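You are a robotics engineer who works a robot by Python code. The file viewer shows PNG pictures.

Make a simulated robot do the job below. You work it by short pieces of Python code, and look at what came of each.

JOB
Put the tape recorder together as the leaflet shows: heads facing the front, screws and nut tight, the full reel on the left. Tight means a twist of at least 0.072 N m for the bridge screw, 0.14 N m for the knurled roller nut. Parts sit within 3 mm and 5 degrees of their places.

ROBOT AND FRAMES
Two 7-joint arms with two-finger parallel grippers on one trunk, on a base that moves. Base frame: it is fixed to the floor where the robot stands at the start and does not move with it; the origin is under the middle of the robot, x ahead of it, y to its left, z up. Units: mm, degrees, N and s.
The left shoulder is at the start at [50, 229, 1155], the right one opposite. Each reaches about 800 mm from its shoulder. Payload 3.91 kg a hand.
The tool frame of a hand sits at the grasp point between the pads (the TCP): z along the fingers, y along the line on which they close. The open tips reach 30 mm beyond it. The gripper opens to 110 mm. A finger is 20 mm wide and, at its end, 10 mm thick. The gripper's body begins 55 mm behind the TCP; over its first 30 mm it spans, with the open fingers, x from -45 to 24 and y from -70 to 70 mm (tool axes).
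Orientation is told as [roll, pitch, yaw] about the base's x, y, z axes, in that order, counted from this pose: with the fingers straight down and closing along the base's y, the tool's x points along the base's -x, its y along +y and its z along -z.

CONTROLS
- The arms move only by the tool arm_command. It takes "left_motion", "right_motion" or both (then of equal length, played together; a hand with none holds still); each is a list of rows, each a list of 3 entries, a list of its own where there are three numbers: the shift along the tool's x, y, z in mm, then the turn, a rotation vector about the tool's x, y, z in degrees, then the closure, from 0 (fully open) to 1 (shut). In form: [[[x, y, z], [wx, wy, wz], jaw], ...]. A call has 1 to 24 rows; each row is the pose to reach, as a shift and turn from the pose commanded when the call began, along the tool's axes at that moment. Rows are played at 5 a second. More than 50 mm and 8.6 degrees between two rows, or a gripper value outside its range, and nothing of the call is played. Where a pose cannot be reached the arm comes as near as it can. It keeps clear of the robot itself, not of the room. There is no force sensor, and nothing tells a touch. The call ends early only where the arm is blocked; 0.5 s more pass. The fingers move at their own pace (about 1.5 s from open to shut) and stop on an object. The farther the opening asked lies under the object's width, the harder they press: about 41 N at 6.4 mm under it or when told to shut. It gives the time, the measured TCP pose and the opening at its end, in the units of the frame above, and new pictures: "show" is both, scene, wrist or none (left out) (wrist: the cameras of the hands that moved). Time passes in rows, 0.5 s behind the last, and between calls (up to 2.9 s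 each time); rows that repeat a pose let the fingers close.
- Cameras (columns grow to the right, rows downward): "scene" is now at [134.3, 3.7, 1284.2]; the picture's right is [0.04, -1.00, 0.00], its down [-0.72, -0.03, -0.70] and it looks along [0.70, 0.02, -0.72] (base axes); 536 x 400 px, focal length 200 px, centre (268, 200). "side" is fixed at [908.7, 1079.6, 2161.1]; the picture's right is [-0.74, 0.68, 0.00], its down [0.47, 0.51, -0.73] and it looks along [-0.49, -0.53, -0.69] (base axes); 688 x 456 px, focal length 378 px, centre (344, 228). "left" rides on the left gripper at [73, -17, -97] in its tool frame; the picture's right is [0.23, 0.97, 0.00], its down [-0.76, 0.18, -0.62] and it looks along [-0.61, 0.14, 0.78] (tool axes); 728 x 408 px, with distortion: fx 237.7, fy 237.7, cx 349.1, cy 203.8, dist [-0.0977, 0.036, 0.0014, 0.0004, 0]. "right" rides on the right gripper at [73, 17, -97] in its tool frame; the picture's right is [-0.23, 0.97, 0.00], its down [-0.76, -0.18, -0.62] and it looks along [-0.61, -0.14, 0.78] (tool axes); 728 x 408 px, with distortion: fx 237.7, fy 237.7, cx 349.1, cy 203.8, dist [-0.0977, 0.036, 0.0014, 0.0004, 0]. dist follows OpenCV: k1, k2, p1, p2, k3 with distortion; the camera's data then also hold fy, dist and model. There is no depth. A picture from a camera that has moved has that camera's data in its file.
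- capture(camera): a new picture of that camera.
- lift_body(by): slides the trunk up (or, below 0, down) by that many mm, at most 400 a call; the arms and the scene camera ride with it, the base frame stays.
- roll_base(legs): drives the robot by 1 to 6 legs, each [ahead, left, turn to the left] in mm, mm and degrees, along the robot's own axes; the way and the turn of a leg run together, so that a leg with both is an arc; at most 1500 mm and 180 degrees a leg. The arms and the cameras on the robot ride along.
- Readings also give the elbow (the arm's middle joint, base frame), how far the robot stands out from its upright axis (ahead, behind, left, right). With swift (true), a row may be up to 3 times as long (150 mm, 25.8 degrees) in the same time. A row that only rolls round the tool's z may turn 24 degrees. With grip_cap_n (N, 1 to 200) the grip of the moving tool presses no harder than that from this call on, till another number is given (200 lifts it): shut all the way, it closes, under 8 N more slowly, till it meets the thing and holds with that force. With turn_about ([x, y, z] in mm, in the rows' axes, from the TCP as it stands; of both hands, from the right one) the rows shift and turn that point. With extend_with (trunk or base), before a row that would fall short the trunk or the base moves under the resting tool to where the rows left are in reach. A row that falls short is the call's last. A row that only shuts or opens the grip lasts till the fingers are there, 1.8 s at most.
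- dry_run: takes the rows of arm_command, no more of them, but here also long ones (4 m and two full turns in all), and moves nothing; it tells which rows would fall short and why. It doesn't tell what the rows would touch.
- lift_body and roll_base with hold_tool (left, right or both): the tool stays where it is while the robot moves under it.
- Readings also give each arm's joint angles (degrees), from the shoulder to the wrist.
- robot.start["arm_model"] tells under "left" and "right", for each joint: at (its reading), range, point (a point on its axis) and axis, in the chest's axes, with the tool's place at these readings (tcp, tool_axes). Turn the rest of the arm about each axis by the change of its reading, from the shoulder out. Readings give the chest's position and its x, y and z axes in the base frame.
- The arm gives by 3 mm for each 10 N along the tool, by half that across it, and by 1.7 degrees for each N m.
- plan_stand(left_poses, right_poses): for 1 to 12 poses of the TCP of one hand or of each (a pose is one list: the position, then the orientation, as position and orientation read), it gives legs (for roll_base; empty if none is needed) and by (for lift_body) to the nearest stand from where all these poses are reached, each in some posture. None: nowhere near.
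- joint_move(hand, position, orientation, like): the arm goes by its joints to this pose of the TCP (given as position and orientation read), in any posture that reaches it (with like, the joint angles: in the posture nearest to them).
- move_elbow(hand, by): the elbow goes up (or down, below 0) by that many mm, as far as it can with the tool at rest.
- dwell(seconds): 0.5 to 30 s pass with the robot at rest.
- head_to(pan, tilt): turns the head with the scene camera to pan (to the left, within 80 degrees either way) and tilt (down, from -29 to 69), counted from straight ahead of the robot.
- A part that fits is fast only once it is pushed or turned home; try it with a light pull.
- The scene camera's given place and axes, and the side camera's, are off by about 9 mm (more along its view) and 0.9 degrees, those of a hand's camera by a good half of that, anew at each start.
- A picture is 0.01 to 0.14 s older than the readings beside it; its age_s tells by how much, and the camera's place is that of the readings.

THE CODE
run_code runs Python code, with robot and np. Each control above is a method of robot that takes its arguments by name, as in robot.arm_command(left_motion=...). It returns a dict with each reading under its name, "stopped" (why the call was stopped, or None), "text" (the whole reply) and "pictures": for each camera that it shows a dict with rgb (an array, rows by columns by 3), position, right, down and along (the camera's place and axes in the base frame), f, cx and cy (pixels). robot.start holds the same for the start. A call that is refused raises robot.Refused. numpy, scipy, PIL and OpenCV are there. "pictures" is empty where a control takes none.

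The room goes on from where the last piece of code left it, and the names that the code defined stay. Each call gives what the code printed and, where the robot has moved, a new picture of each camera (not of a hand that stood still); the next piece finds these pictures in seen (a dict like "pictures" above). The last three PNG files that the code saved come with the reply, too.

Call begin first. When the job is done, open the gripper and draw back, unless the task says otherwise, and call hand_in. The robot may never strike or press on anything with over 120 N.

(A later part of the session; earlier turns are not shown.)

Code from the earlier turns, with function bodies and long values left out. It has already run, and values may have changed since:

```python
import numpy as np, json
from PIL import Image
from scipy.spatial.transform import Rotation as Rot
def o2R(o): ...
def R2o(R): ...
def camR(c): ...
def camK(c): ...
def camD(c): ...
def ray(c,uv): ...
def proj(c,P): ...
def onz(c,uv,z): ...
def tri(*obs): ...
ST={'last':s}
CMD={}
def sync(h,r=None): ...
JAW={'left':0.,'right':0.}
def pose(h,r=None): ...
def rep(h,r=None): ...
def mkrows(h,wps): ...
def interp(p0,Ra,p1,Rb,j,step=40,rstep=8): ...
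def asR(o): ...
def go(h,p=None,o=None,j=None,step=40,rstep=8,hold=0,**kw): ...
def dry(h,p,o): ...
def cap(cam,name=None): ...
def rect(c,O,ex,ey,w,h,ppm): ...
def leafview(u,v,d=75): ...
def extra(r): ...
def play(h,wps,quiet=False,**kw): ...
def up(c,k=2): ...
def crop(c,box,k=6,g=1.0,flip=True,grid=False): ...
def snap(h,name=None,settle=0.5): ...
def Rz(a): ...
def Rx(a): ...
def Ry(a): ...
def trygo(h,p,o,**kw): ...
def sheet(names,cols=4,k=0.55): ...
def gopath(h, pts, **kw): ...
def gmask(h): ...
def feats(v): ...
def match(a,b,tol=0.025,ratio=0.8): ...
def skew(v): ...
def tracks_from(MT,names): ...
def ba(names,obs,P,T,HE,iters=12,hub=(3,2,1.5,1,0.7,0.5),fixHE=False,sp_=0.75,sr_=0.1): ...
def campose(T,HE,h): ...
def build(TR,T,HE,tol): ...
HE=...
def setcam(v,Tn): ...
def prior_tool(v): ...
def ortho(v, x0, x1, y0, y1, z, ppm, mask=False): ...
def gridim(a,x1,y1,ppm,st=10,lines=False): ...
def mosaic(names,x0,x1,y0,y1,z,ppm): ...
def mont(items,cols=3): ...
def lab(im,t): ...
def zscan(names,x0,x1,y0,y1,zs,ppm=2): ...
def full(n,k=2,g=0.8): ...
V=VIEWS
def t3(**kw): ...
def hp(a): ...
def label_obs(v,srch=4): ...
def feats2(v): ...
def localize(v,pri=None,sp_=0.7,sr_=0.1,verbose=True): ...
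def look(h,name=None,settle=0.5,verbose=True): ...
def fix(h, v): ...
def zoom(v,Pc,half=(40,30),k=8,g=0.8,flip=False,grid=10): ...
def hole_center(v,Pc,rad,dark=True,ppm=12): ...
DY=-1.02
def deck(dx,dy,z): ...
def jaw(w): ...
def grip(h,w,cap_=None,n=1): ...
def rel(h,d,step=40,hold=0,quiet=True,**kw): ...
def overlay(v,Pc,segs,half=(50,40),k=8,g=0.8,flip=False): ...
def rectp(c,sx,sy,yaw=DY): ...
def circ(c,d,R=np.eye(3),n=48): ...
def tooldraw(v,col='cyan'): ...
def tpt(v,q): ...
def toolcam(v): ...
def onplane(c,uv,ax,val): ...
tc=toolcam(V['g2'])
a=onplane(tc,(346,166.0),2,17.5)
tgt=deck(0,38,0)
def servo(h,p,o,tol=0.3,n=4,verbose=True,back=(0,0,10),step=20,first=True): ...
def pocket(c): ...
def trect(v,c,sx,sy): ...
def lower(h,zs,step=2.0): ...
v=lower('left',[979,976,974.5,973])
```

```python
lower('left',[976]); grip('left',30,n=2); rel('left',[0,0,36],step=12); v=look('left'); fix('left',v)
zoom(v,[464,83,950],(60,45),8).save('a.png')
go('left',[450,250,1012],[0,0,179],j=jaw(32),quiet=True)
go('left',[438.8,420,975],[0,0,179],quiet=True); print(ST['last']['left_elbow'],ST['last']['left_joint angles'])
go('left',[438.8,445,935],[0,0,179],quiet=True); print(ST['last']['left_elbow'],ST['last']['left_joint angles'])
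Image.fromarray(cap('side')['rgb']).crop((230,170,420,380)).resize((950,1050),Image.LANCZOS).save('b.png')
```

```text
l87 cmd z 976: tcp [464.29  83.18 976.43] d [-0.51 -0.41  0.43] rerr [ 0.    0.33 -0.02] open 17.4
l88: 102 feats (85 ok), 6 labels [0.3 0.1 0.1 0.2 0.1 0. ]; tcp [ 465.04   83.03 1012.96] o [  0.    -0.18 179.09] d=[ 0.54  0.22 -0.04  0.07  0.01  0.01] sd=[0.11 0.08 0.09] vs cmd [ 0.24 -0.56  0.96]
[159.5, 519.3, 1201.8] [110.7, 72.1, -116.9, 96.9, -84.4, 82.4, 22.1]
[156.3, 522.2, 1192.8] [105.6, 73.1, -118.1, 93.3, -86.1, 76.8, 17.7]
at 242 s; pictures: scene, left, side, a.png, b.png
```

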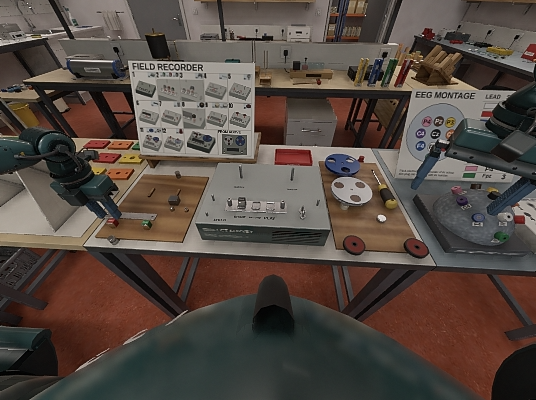

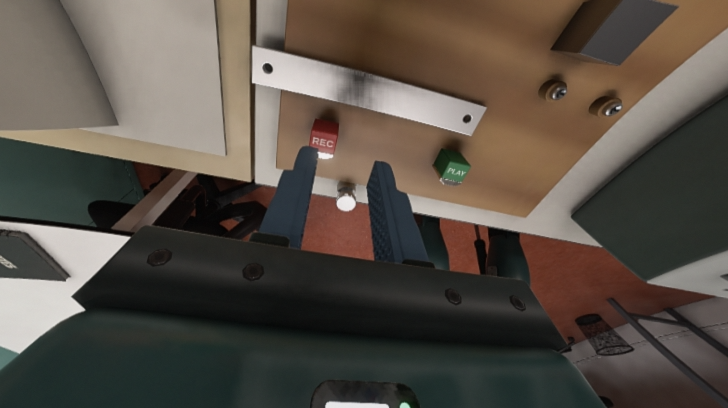

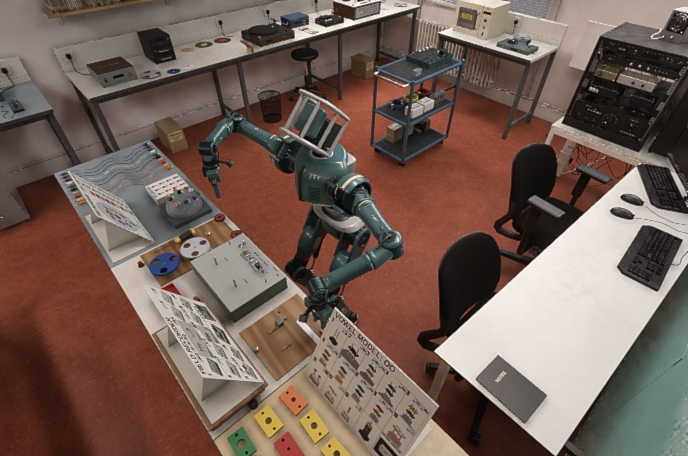

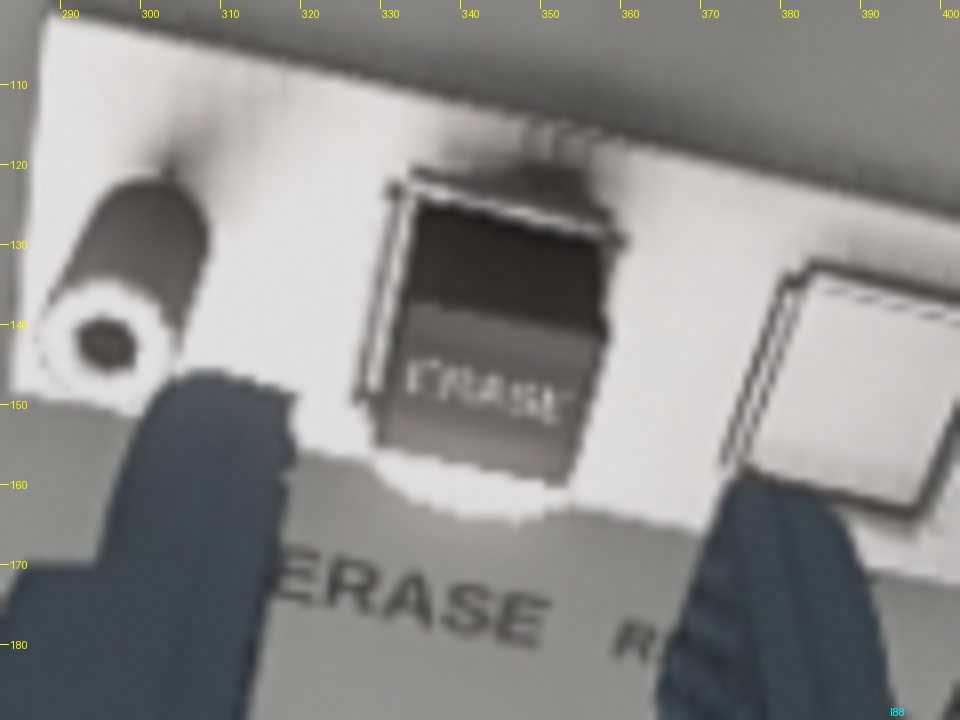

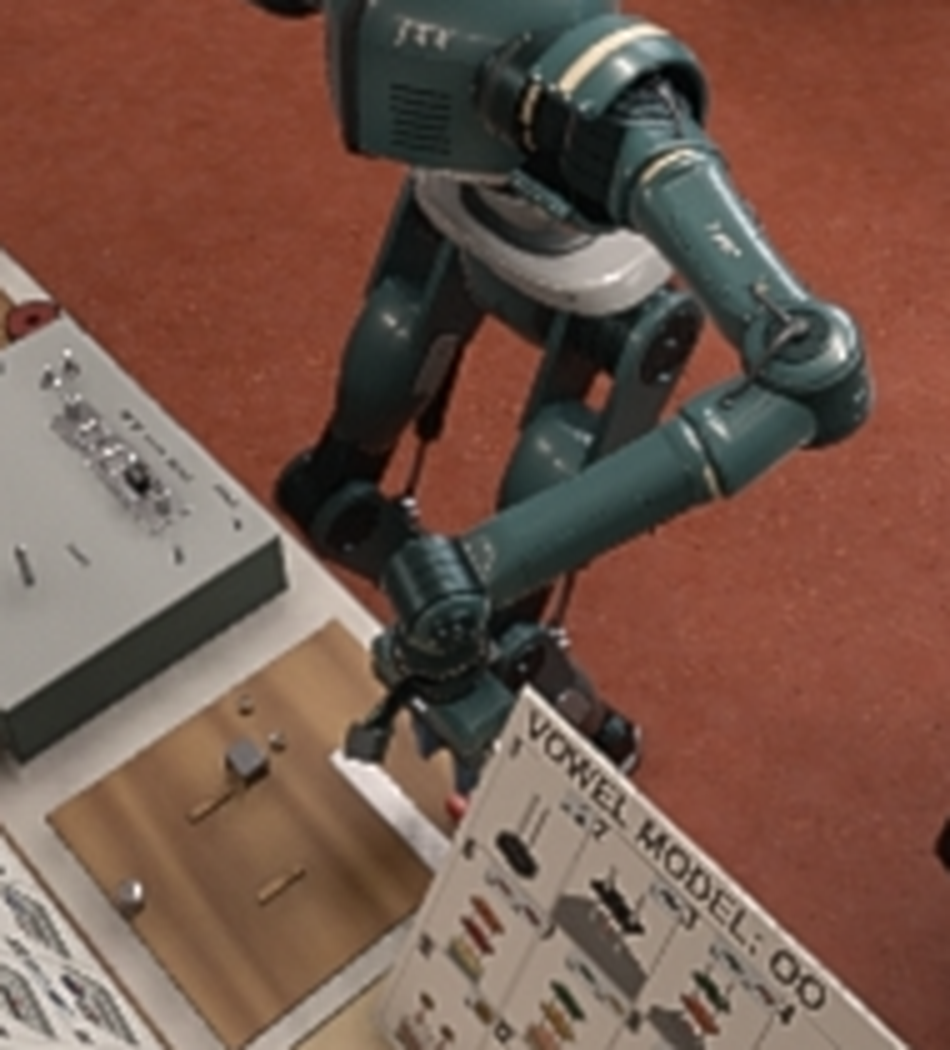

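```python
v=servo('left',[438.4,461,915],[0,0,179],tol=0.6,n=2)
im1=overlay(v,[438.8,461,880],tooldraw(v)+[(rectp([438.8,461,879.8],20,18),'yellow')],(50,40),8)
go('left',[438.4,461,897.5],[0,0,179],step=8,quiet=True)
grip('left',0,20,n=3); vg=look('left'); 
go('left',[438.4,461,925],step=10,quiet=True); go('left',[445,400,960],quiet=True)
v=look('left')
im2=overlay(v,tpt(v,[0,0,25]),[(trect(v,[-0.8,0,40],19.5,18),'cyan'),(trect(v,[-0.8,0,17.5],19.5,18),'yellow')],(40,32),10)
mont([im1,im2],2).save('a.png')
```

```text
l89 err [ 0.23  0.59 -2.41] rerr [-0.04  0.17  0.09] sd [0.43 0.47 0.53] open 32.4
 l90 err [-0.29 -1.88  0.89] rerr [-0.04 -0.31 -0.39] sd [0.36 0.45 0.53] open 32.4
l91: 3 feats (1 ok), 0 labels []; tcp [439.23 462.72 897.1 ] o [  0.07  -0.25 179.13] d=[ 0.37 -0.07 -0.04  0.   -0.01 -0.01] sd=[0.56 0.5  0.61] vs cmd [ 0.83  1.72 -0.4 ]
l92: 17 feats (10 ok), 0 labels []; tcp [444.93 401.2  958.81] o [  0.09  -0.22 179.09] d=[ 0.25 -0.32  0.77 -0.05 -0.01  0.02] sd=[0.26 0.28 0.45] vs cmd [-0.07  1.2  -1.19]
at 250 s; pictures: scene, left, side, a.png
```

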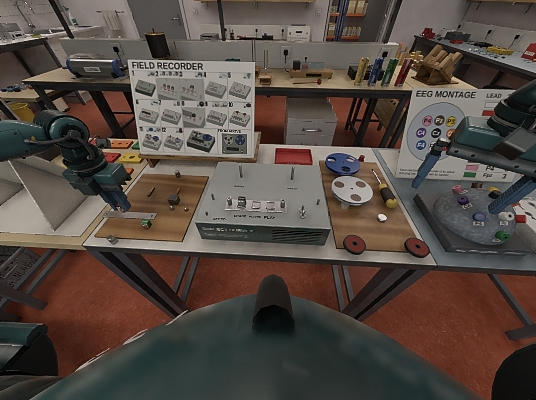

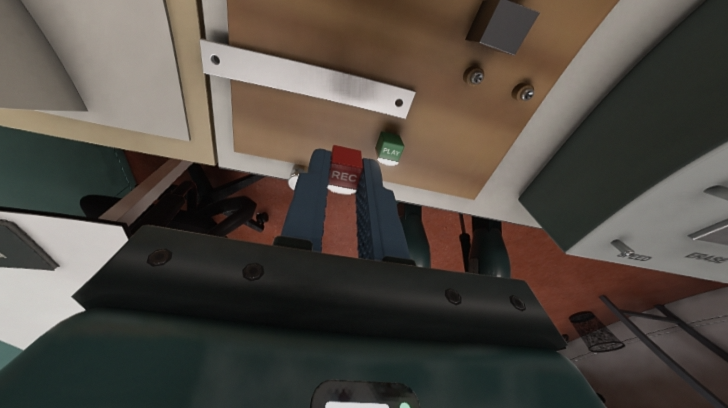

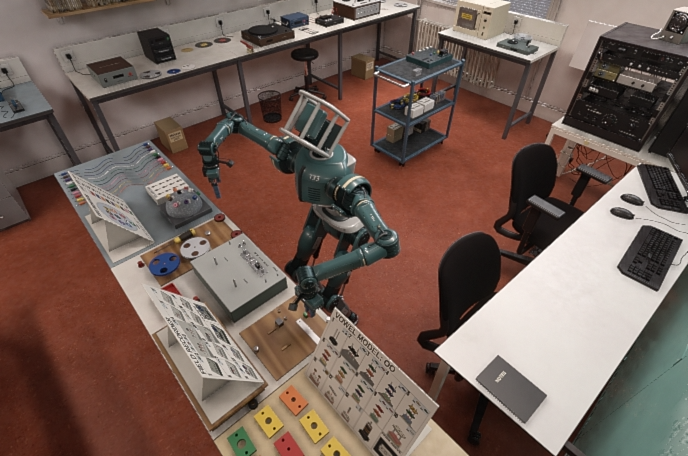

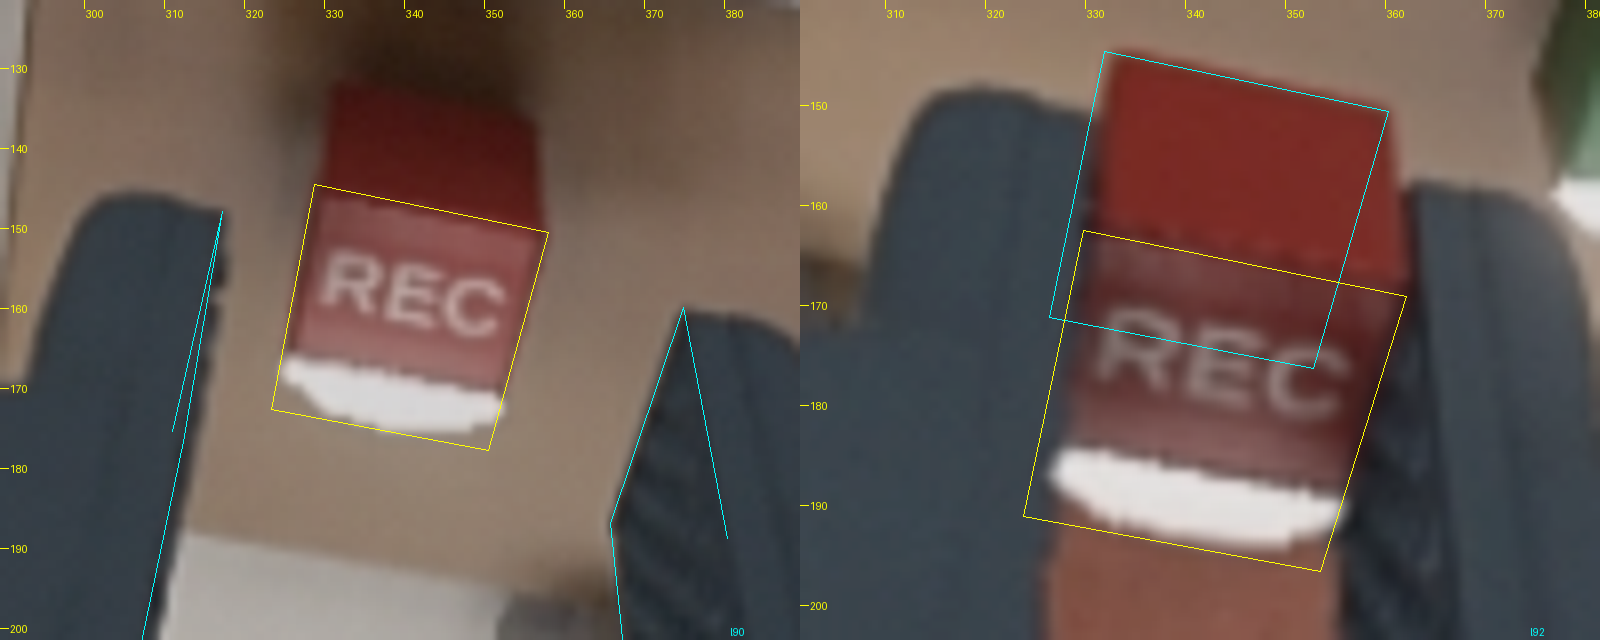

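```python
go('left',[445,380,1012],quiet=True)
tgt=deck(0,0,0)
go('left',[tgt[0],tgt[1],1012],[0,0,180+DY],quiet=True)
v=look('left'); fix('left',v)
v=servo('left',[tgt[0]+0.6,tgt[1],984],[0,0,180+DY],tol=0.35,n=5)
v=lower('left',[979,974.5])
overlay(v,[tgt[0],tgt[1],945],pocket(tgt)+[(trect(v,[-0.5,0,17.5],19.5,18),'cyan')],(50,40),8).save('a.png')
```

```text
l93: 56 feats (46 ok), 5 labels [0.1 0.  0.  0.1 0. ]; tcp [ 463.57   47.52 1011.55] o [  0.05  -0.19 179.16] d=[-0.02 -0.7   0.59  0.05 -0.01 -0.03] sd=[0.13 0.1  0.1 ] vs cmd [ 0.27  1.85 -0.45]
 l94 err [0.87 0.19 0.73] rerr [ 0.04 -0.19  0.1 ] sd [0.1  0.11 0.08] open 17.4
 l95 err [ 0.03 -0.79 -0.7 ] rerr [0.02 0.28 0.09] sd [0.09 0.09 0.08] open 17.4
 l96 err [ 0.24  0.38 -0.8 ] rerr [-0.08 -0.12 -0.11] sd [0.1  0.11 0.08] open 17.4
 l97 err [0.85 0.35 0.61] rerr [-0.02 -0.12 -0.13] sd [0.09 0.09 0.08] open 17.4
 l98 err [0.14 0.53 0.08] rerr [-0.08 -0.11 -0.12] sd [0.1  0.11 0.08] open 17.4
 l99 cmd z 979: tcp [463.6   45.44 978.17] d [-0.44 -0.76 -0.83] rerr [0.03 0.23 0.  ] open 17.4
 l100 cmd z 974.5: tcp [463.47  45.59 975.78] d [-0.57 -0.61  1.28] rerr [0.01 0.15 0.03] open 17.4
at 265 s; pictures: scene, left, side, a.png
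```

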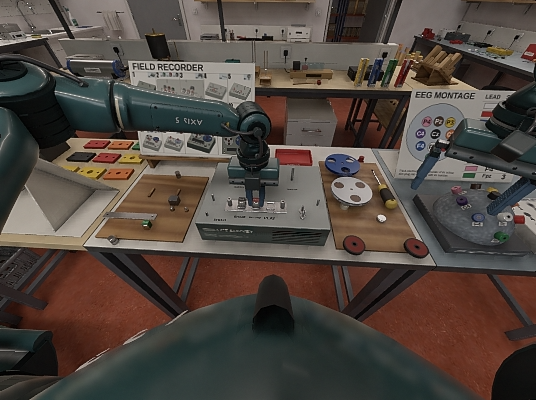

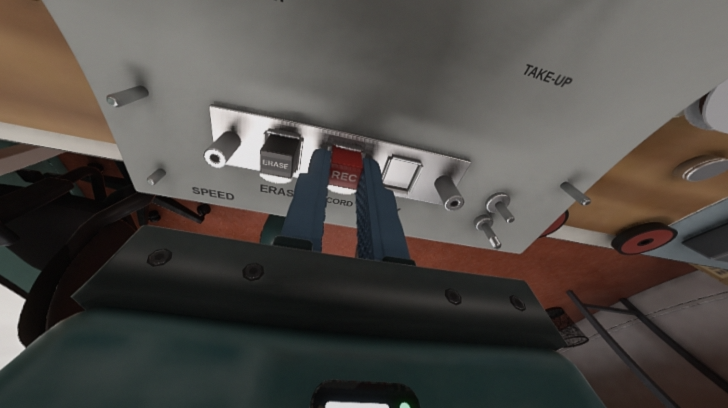

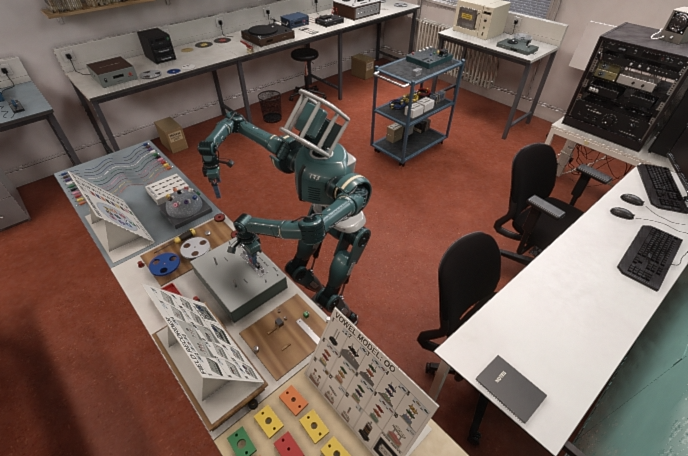

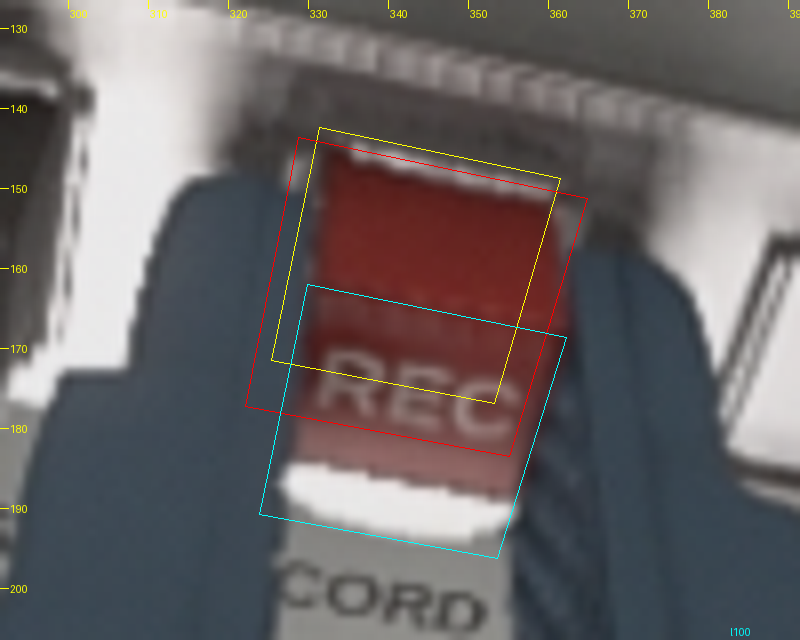

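```python
lower('left',[975.5]); grip('left',30,n=2); rel('left',[0,0,36],step=12)
go('left',[500,250,1012],[0,0,179],j=jaw(32),quiet=True)
go('left',[560,325,950],[0,0,179],j=jaw(70),quiet=True); vs=look('left','sh_back')
im0=zoom(vs,[536,319,870],(50,40),8,0.6)
go('left',[437,361,940],[0,0,179],j=jaw(32),quiet=True)
v=servo('left',[437.0,361.2,915],[0,0,179],tol=0.8,n=2)
im1=overlay(v,[437,361.2,880],tooldraw(v)+[(rectp([437,361.2,879.8],20,18),'yellow')],(50,40),8)
go('left',[437,361.2,897.5],[0,0,179],step=8,quiet=True)
grip('left',0,20,n=3); vg=look('left'); 
go('left',[437,361.2,925],step=10,quiet=True); go('left',[445,340,1012],quiet=True)
v=look('left')
im2=overlay(v,tpt(v,[0,0,25]),[(trect(v,[-0.8,0,40],19.5,18),'cyan'),(trect(v,[-0.8,0,17.5],19.5,18),'yellow')],(40,32),10)
mont([im1,im2,im0],2).save('a.png')
```

```text
l101 cmd z 975.5: tcp [463.51  45.6  975.8 ] d [-0.53 -0.6   0.3 ] rerr [-0.01  0.19  0.02] open 17.4
sh_back: 12 feats (7 ok), 2 labels [0.1 0. ]; tcp [559.99 325.87 949.77] o [ -0.18  -0.19 179.35] d=[ 0.26  0.13 -0.49 -0.02 -0.03 -0.03] sd=[0.28 0.37 0.31] vs cmd [-0.01  0.87 -0.23]
 l103 err [-0.93  0.17  0.4 ] rerr [-0.03  0.18  0.3 ] sd [0.47 0.52 0.53] open 32.7
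 l104 err [ 0.01 -2.04 -0.27] rerr [-0.01  0.19 -0.26] sd [0.49 0.53 0.54] open 32.7
l105: 5 feats (5 ok), 0 labels []; tcp [435.94 361.14 897.5 ] o [ -0.04   0.32 179.31] d=[-0.22  0.12  0.24  0.04  0.02 -0.01] sd=[0.46 0.54 0.51] vs cmd [-1.06 -0.06  0.  ]
l106: 31 feats (23 ok), 8 labels [0.1 0.1 0.  0.  0.  0.  0.1 0.1]; tcp [ 444.27  340.46 1013.53] o [ -0.09   0.33 179.25] d=[ 0.05 -0.21  0.4   0.01 -0.02 -0.09] sd=[0.23 0.24 0.26] vs cmd [-0.73  0.46  1.53]
at 281 s; pictures: scene, left, side, a.png
```

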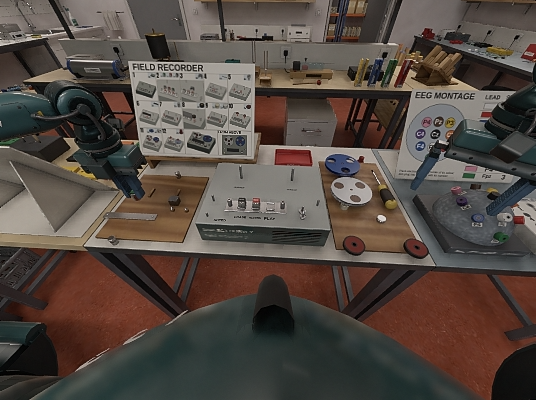

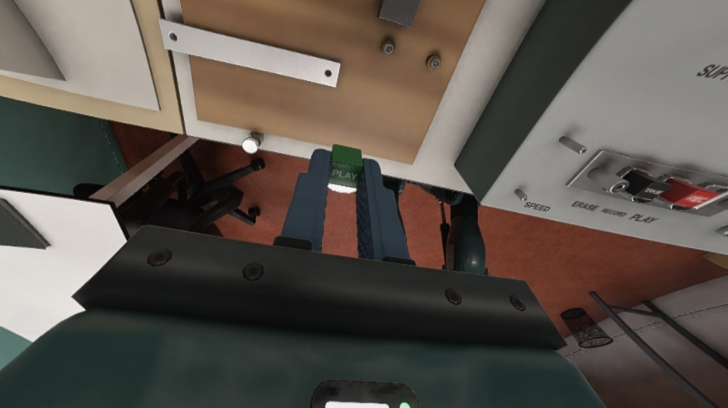

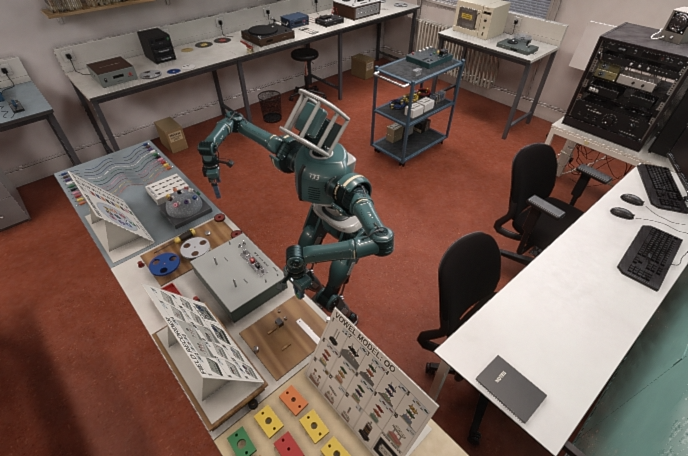

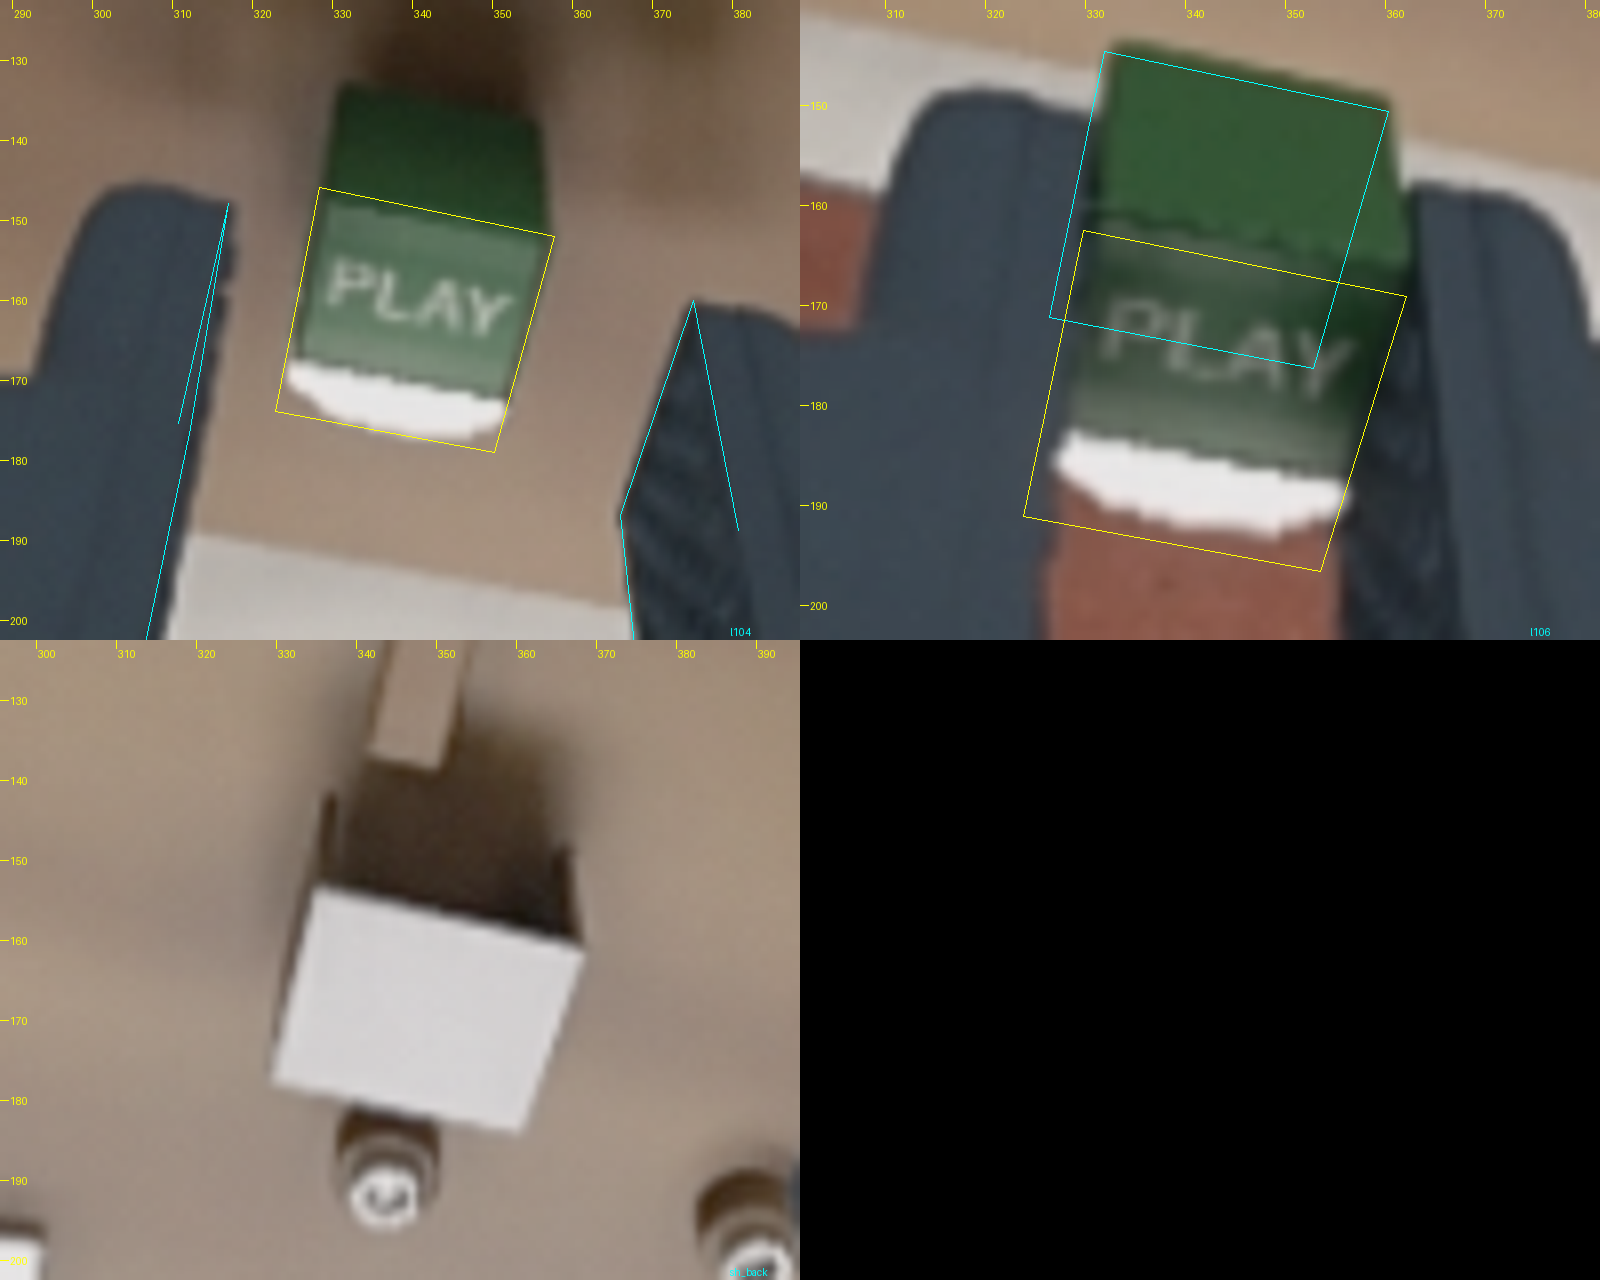

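```python
tgt=deck(0,-38,0)
go('left',[tgt[0],tgt[1],1012],[0,0,180+DY],quiet=True)
v=look('left'); fix('left',v)
v=servo('left',[tgt[0]-0.3,tgt[1],984],[0,0,180+DY],tol=0.55,n=4)
v=lower('left',[979,974.5])
overlay(v,[tgt[0],tgt[1],945],pocket(tgt)+[(trect(v,[0.4,0,17.5],19.5,18),'cyan')],(50,40),8).save('a.png')
if v['T'][0][2]<977.2:
    lower('left',[975.8]); grip('left',30,n=2); rel('left',[0,0,36],step=12)
    go('left',[450,46,1012],j=jaw(70),quiet=True); v=look('left','heads')
    gridim(ortho(v,440,490,-35,125,958.7,10),490,125,10,5).save('b.png')
```

```text
l107: 68 feats (59 ok), 7 labels [0.1 0.  0.  0.  0.  0.  0. ]; tcp [ 461.24    8.41 1010.48] o [ -0.06   0.36 179.28] d=[ 0.27  0.3   0.34 -0.02 -0.05 -0.06] sd=[0.12 0.11 0.09] vs cmd [-1.39  0.73 -1.52]
 l108 err [ 0.78 -0.32  0.72] rerr [ 0.01  0.14 -0.2 ] sd [0.09 0.08 0.08] open 17.4
 l109 err [ 1.12 -0.38  0.4 ] rerr [ 0.01  0.14 -0.2 ] sd [0.09 0.08 0.08] open 17.4
 l110 err [-0.75  0.96 -0.4 ] rerr [0.02 0.17 0.29] sd [0.09 0.08 0.07] open 17.4
 l111 err [-0.16 -0.15 -0.07] rerr [ 0.03 -0.36  0.28] sd [0.09 0.08 0.08] open 17.4
 l112 cmd z 979: tcp [462.15   7.7  979.79] d [-0.02  0.18  0.79] rerr [ 0.01  0.01 -0.  ] open 17.4
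 l113 cmd z 974.5: tcp [462.15   7.73 976.53] d [-0.01  0.21  2.03] rerr [-0.04 -0.    0.01] open 17.4
 l114 cmd z 975.8: tcp [462.36   7.68 976.55] d [0.2  0.16 0.75] rerr [ 0.02  0.24 -0.05] open 17.4
heads: 94 feats (84 ok), 8 labels [0.  0.  0.1 0.  0.1 0.  0.1 0.1]; tcp [ 451.4    45.22 1012.1 ] o [ -0.04   0.08 179.21] d=[ 0.01 -0.1  -0.46  0.02 -0.02  0.04] sd=[0.13 0.09 0.09] vs cmd [ 1.4  -0.78  0.1 ]
at 297 s; pictures: scene, left, side, a.png, b.png
```

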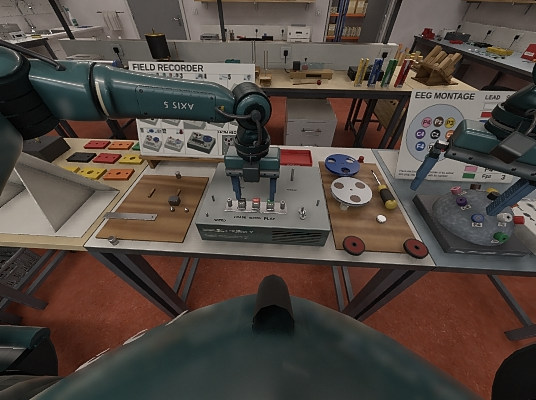

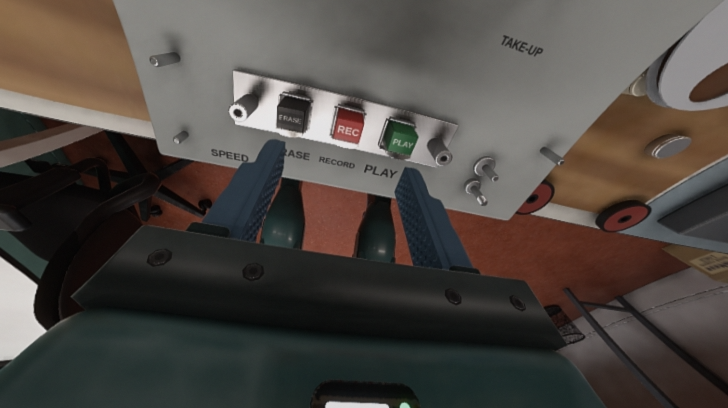

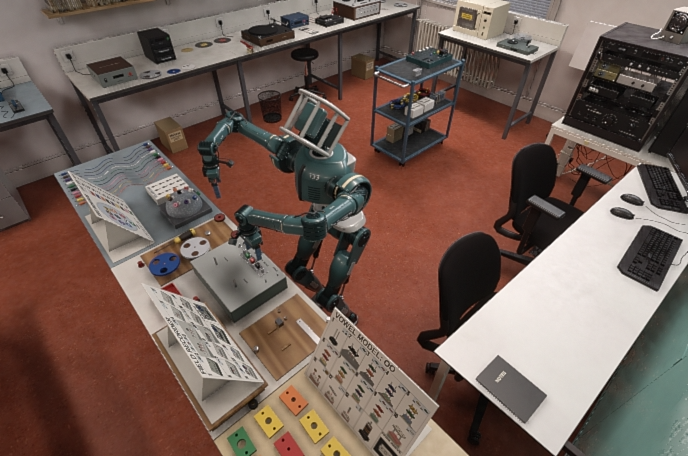

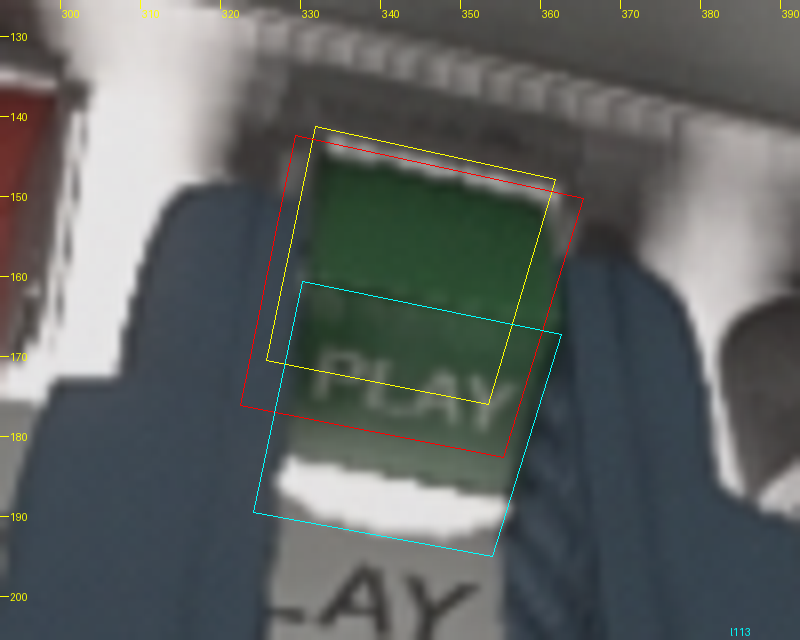

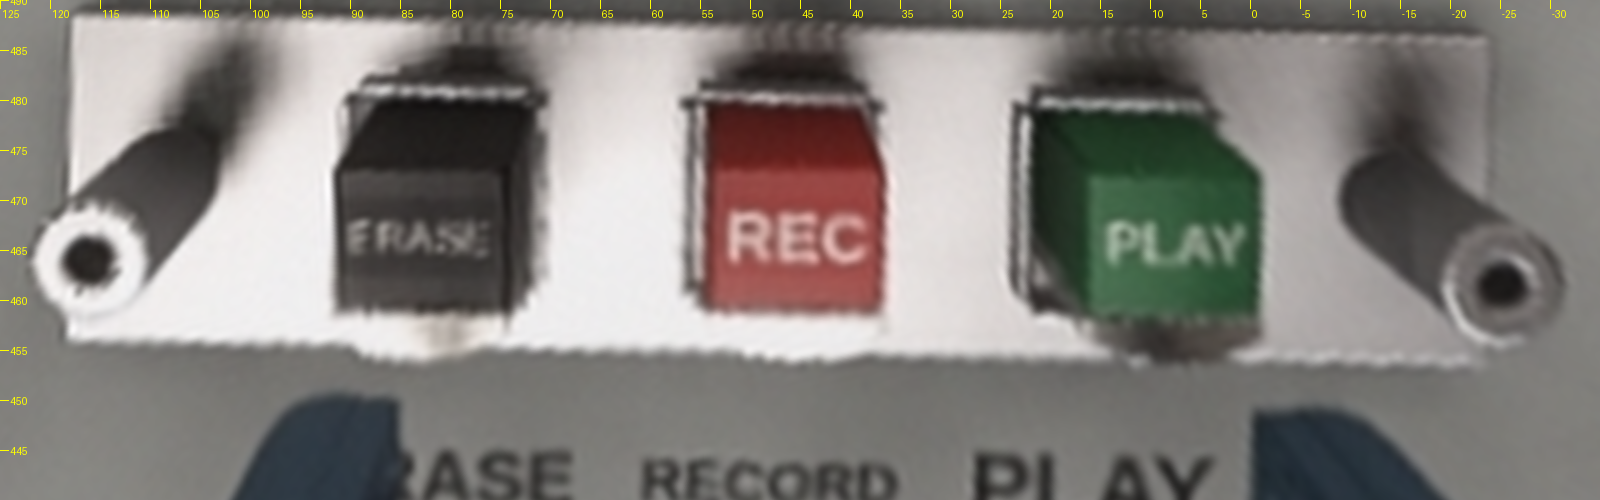

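```python
SN=['h1','h2','h4','sh_back','dl10','dl12','dl14']
print(zscan(SN,520,552,300,338,np.arange(870,890,.25),4))
mont([lab(gridim(ortho(V[n],495,565,295,345,880,10),565,345,10,5),n) for n in ('h1','h2','h4','sh_back','dl12','dl10')],3).save('a.png')
```

```text
(np.float64(880.25), np.float32(0.49340218), 7)
at 297 s; pictures: a.png
```

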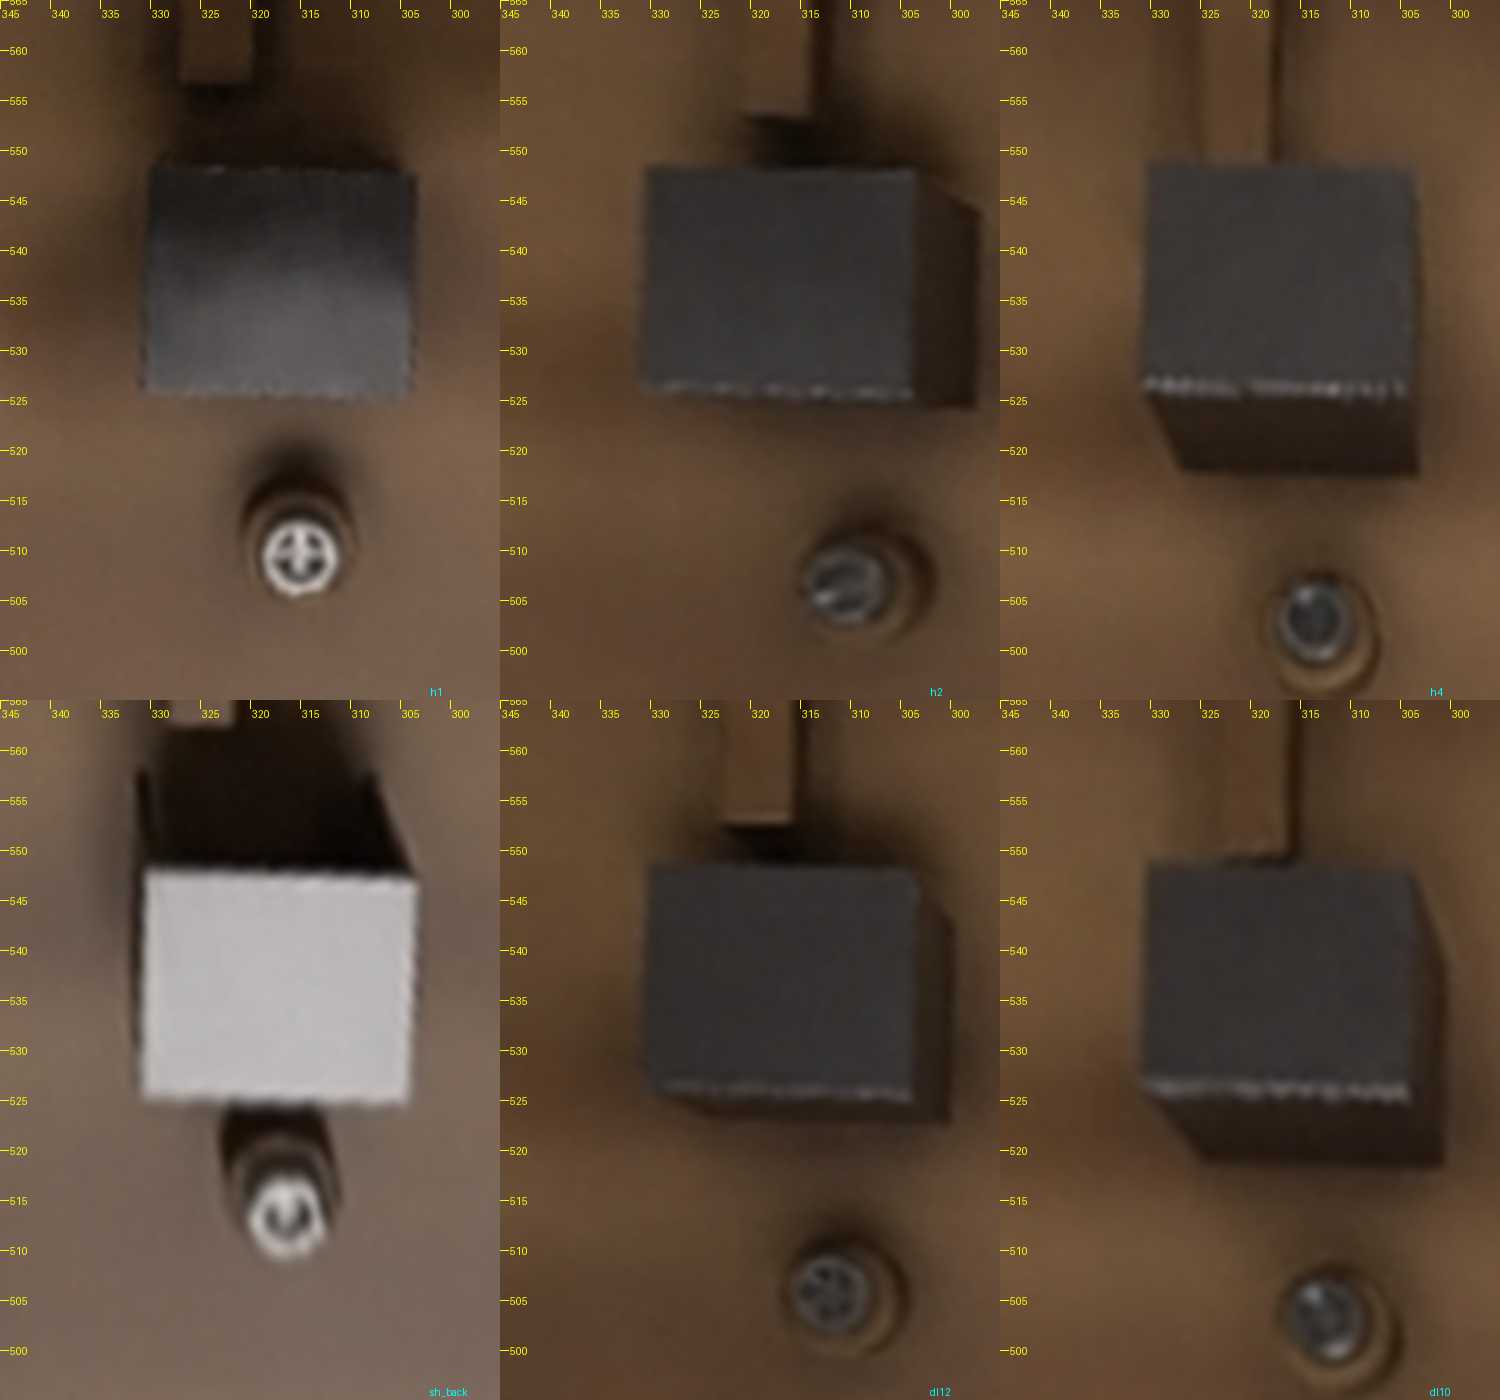

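```python
go('left',[500,200,1012],[0,0,90],j=jaw(44),quiet=True)
go('left',[536,300,990],[0,0,20],quiet=True)
go('left',[536.7,317.2,950],[0,0,-1],quiet=True); print(ST['last']['left_joint angles'])
v=servo('left',[536.7,317.2,918],[0,0,-1],tol=0.8,n=2)
im1=overlay(v,[536.7,317.2,880],tooldraw(v)+[(rectp([536.7,317.2,880.2],23,26.6),'yellow')],(50,40),8)
go('left',[536.7,317.2,899.5],[0,0,-1],step=8,quiet=True)
grip('left',0,12,n=3); vg=look('left'); 
go('left',[536.7,317.2,925],step=10,quiet=True); go('left',[520,300,1012],quiet=True)
v=look('left')
zt=vg['T'][0][2]-880.2; print(zt)
im2=overlay(v,tpt(v,[0,0,25]),[(trect(v,[0,0,zt+21.9],23,26.6),'cyan'),(trect(v,[0,0,zt],23,26.6),'yellow')],(40,32),10)
mont([im1,im2],2).save('a.png')
```

```text
[93.8, 48.1, -102.0, 78.5, -85.7, 81.8, -151.6]
 l116 err [ 2.61 -0.47  1.12] rerr [ 0.16  0.17 -0.24] sd [0.22 0.28 0.43] open 44.6
 l117 err [-0.94  0.19 -0.  ] rerr [-0.37  0.15 -0.23] sd [0.29 0.34 0.47] open 44.6
l118: 16 feats (5 ok), 0 labels []; tcp [537.29 317.38 899.57] o [ 0.04  0.06 -0.74] d=[-0.36 -0.21 -0.42 -0.07  0.03 -0.06] sd=[0.24 0.32 0.51] vs cmd [0.59 0.18 0.07]
l119: 66 feats (50 ok), 2 labels [0.  0.1]; tcp [ 517.57  300.35 1010.66] o [ 0.1  -0.14 -0.73] d=[ 0.21 -0.79  0.59 -0.   -0.05 -0.02] sd=[0.19 0.25 0.15] vs cmd [-2.43  0.35 -1.34]
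19.371148792863664
at 314 s; pictures: scene, left, side, a.png
```

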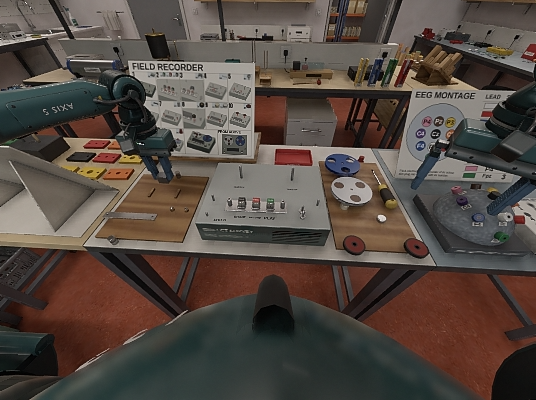

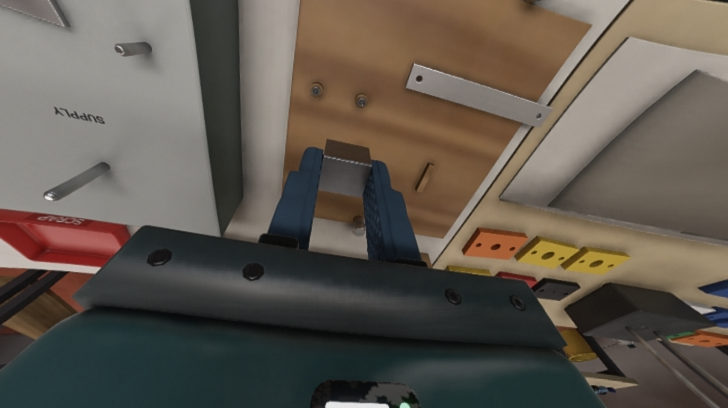

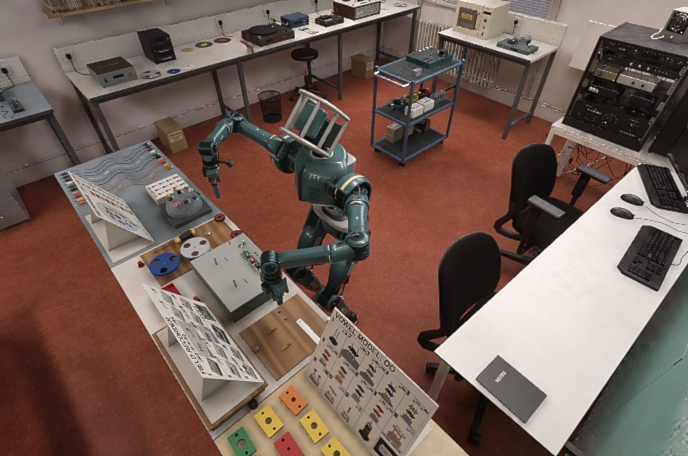

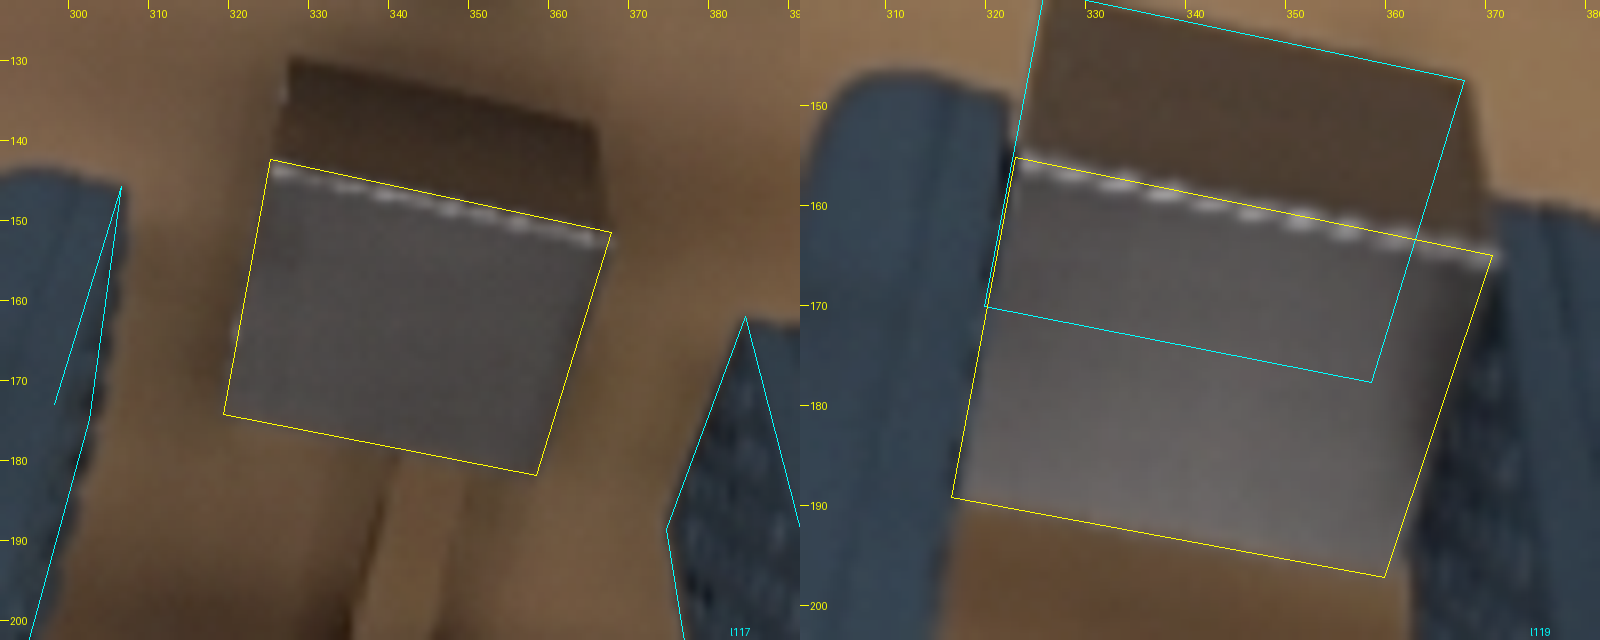

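```python
go('left',[490,200,1025],[0,0,90],quiet=True)
tgt=deck(0,-38,0)
go('left',[467,tgt[1],1025],[0,0,180+DY],quiet=True)
v=look('left'); fix('left',v)
v=servo('left',[466.8,tgt[1],1005],[0,0,180+DY],tol=0.8,n=3)
v=servo('left',[466.8,tgt[1],985],[0,0,180+DY],tol=0.3,n=6,back=(0,0,7))
overlay(v,[tgt[0],tgt[1],945],[(rectp([tgt[0],tgt[1],941.5],25.4,23.2),'red'),(trect(v,[0,0,41.3],23,26.6),'cyan')],(50,40),12).save('a.png')
```

```text
l120: 66 feats (56 ok), 7 labels [0.  0.1 0.  0.1 0.  0.  0. ]; tcp [ 468.03    7.97 1022.  ] o [ -0.24   0.44 178.97] d=[ 0.51 -1.    0.82  0.01 -0.06  0.01] sd=[0.13 0.12 0.11] vs cmd [ 1.03  0.29 -3.  ]
 l121 err [ 0.4  -1.66  0.98] rerr [ 0.2   0.09 -0.01] sd [0.11 0.1  0.1 ] open 26.6
 l122 err [-0.89  0.03 -0.09] rerr [-0.28  0.02 -0.02] sd [0.11 0.1  0.09] open 26.6
 l123 err [-0.34 -0.67  0.2 ] rerr [ 0.29  0.06 -0.04] sd [0.11 0.11 0.1 ] open 26.6
 l124 err [0.03 0.39 0.62] rerr [-0.27  0.05  0.47] sd [0.09 0.09 0.08] open 26.6
 l125 err [0.33 0.61 0.14] rerr [-0.27  0.08 -0.03] sd [0.08 0.08 0.08] open 26.6
 l126 err [ 0.86 -0.05  0.02] rerr [ 0.22  0.11 -0.03] sd [0.09 0.09 0.08] open 26.6
 l127 err [-0.37  0.2  -0.24] rerr [ 0.23  0.06 -0.03] sd [0.09 0.09 0.08] open 26.6
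 l128 err [-0.34 -0.58 -0.42] rerr [-0.24 -0.39 -0.06] sd [0.09 0.09 0.08] open 26.6
 l129 err [ 0.98 -0.3   0.25] rerr [ 0.2   0.15 -0.05] sd [0.09 0.09 0.08] open 26.6
at 335 s; pictures: scene, left, side, a.png
```

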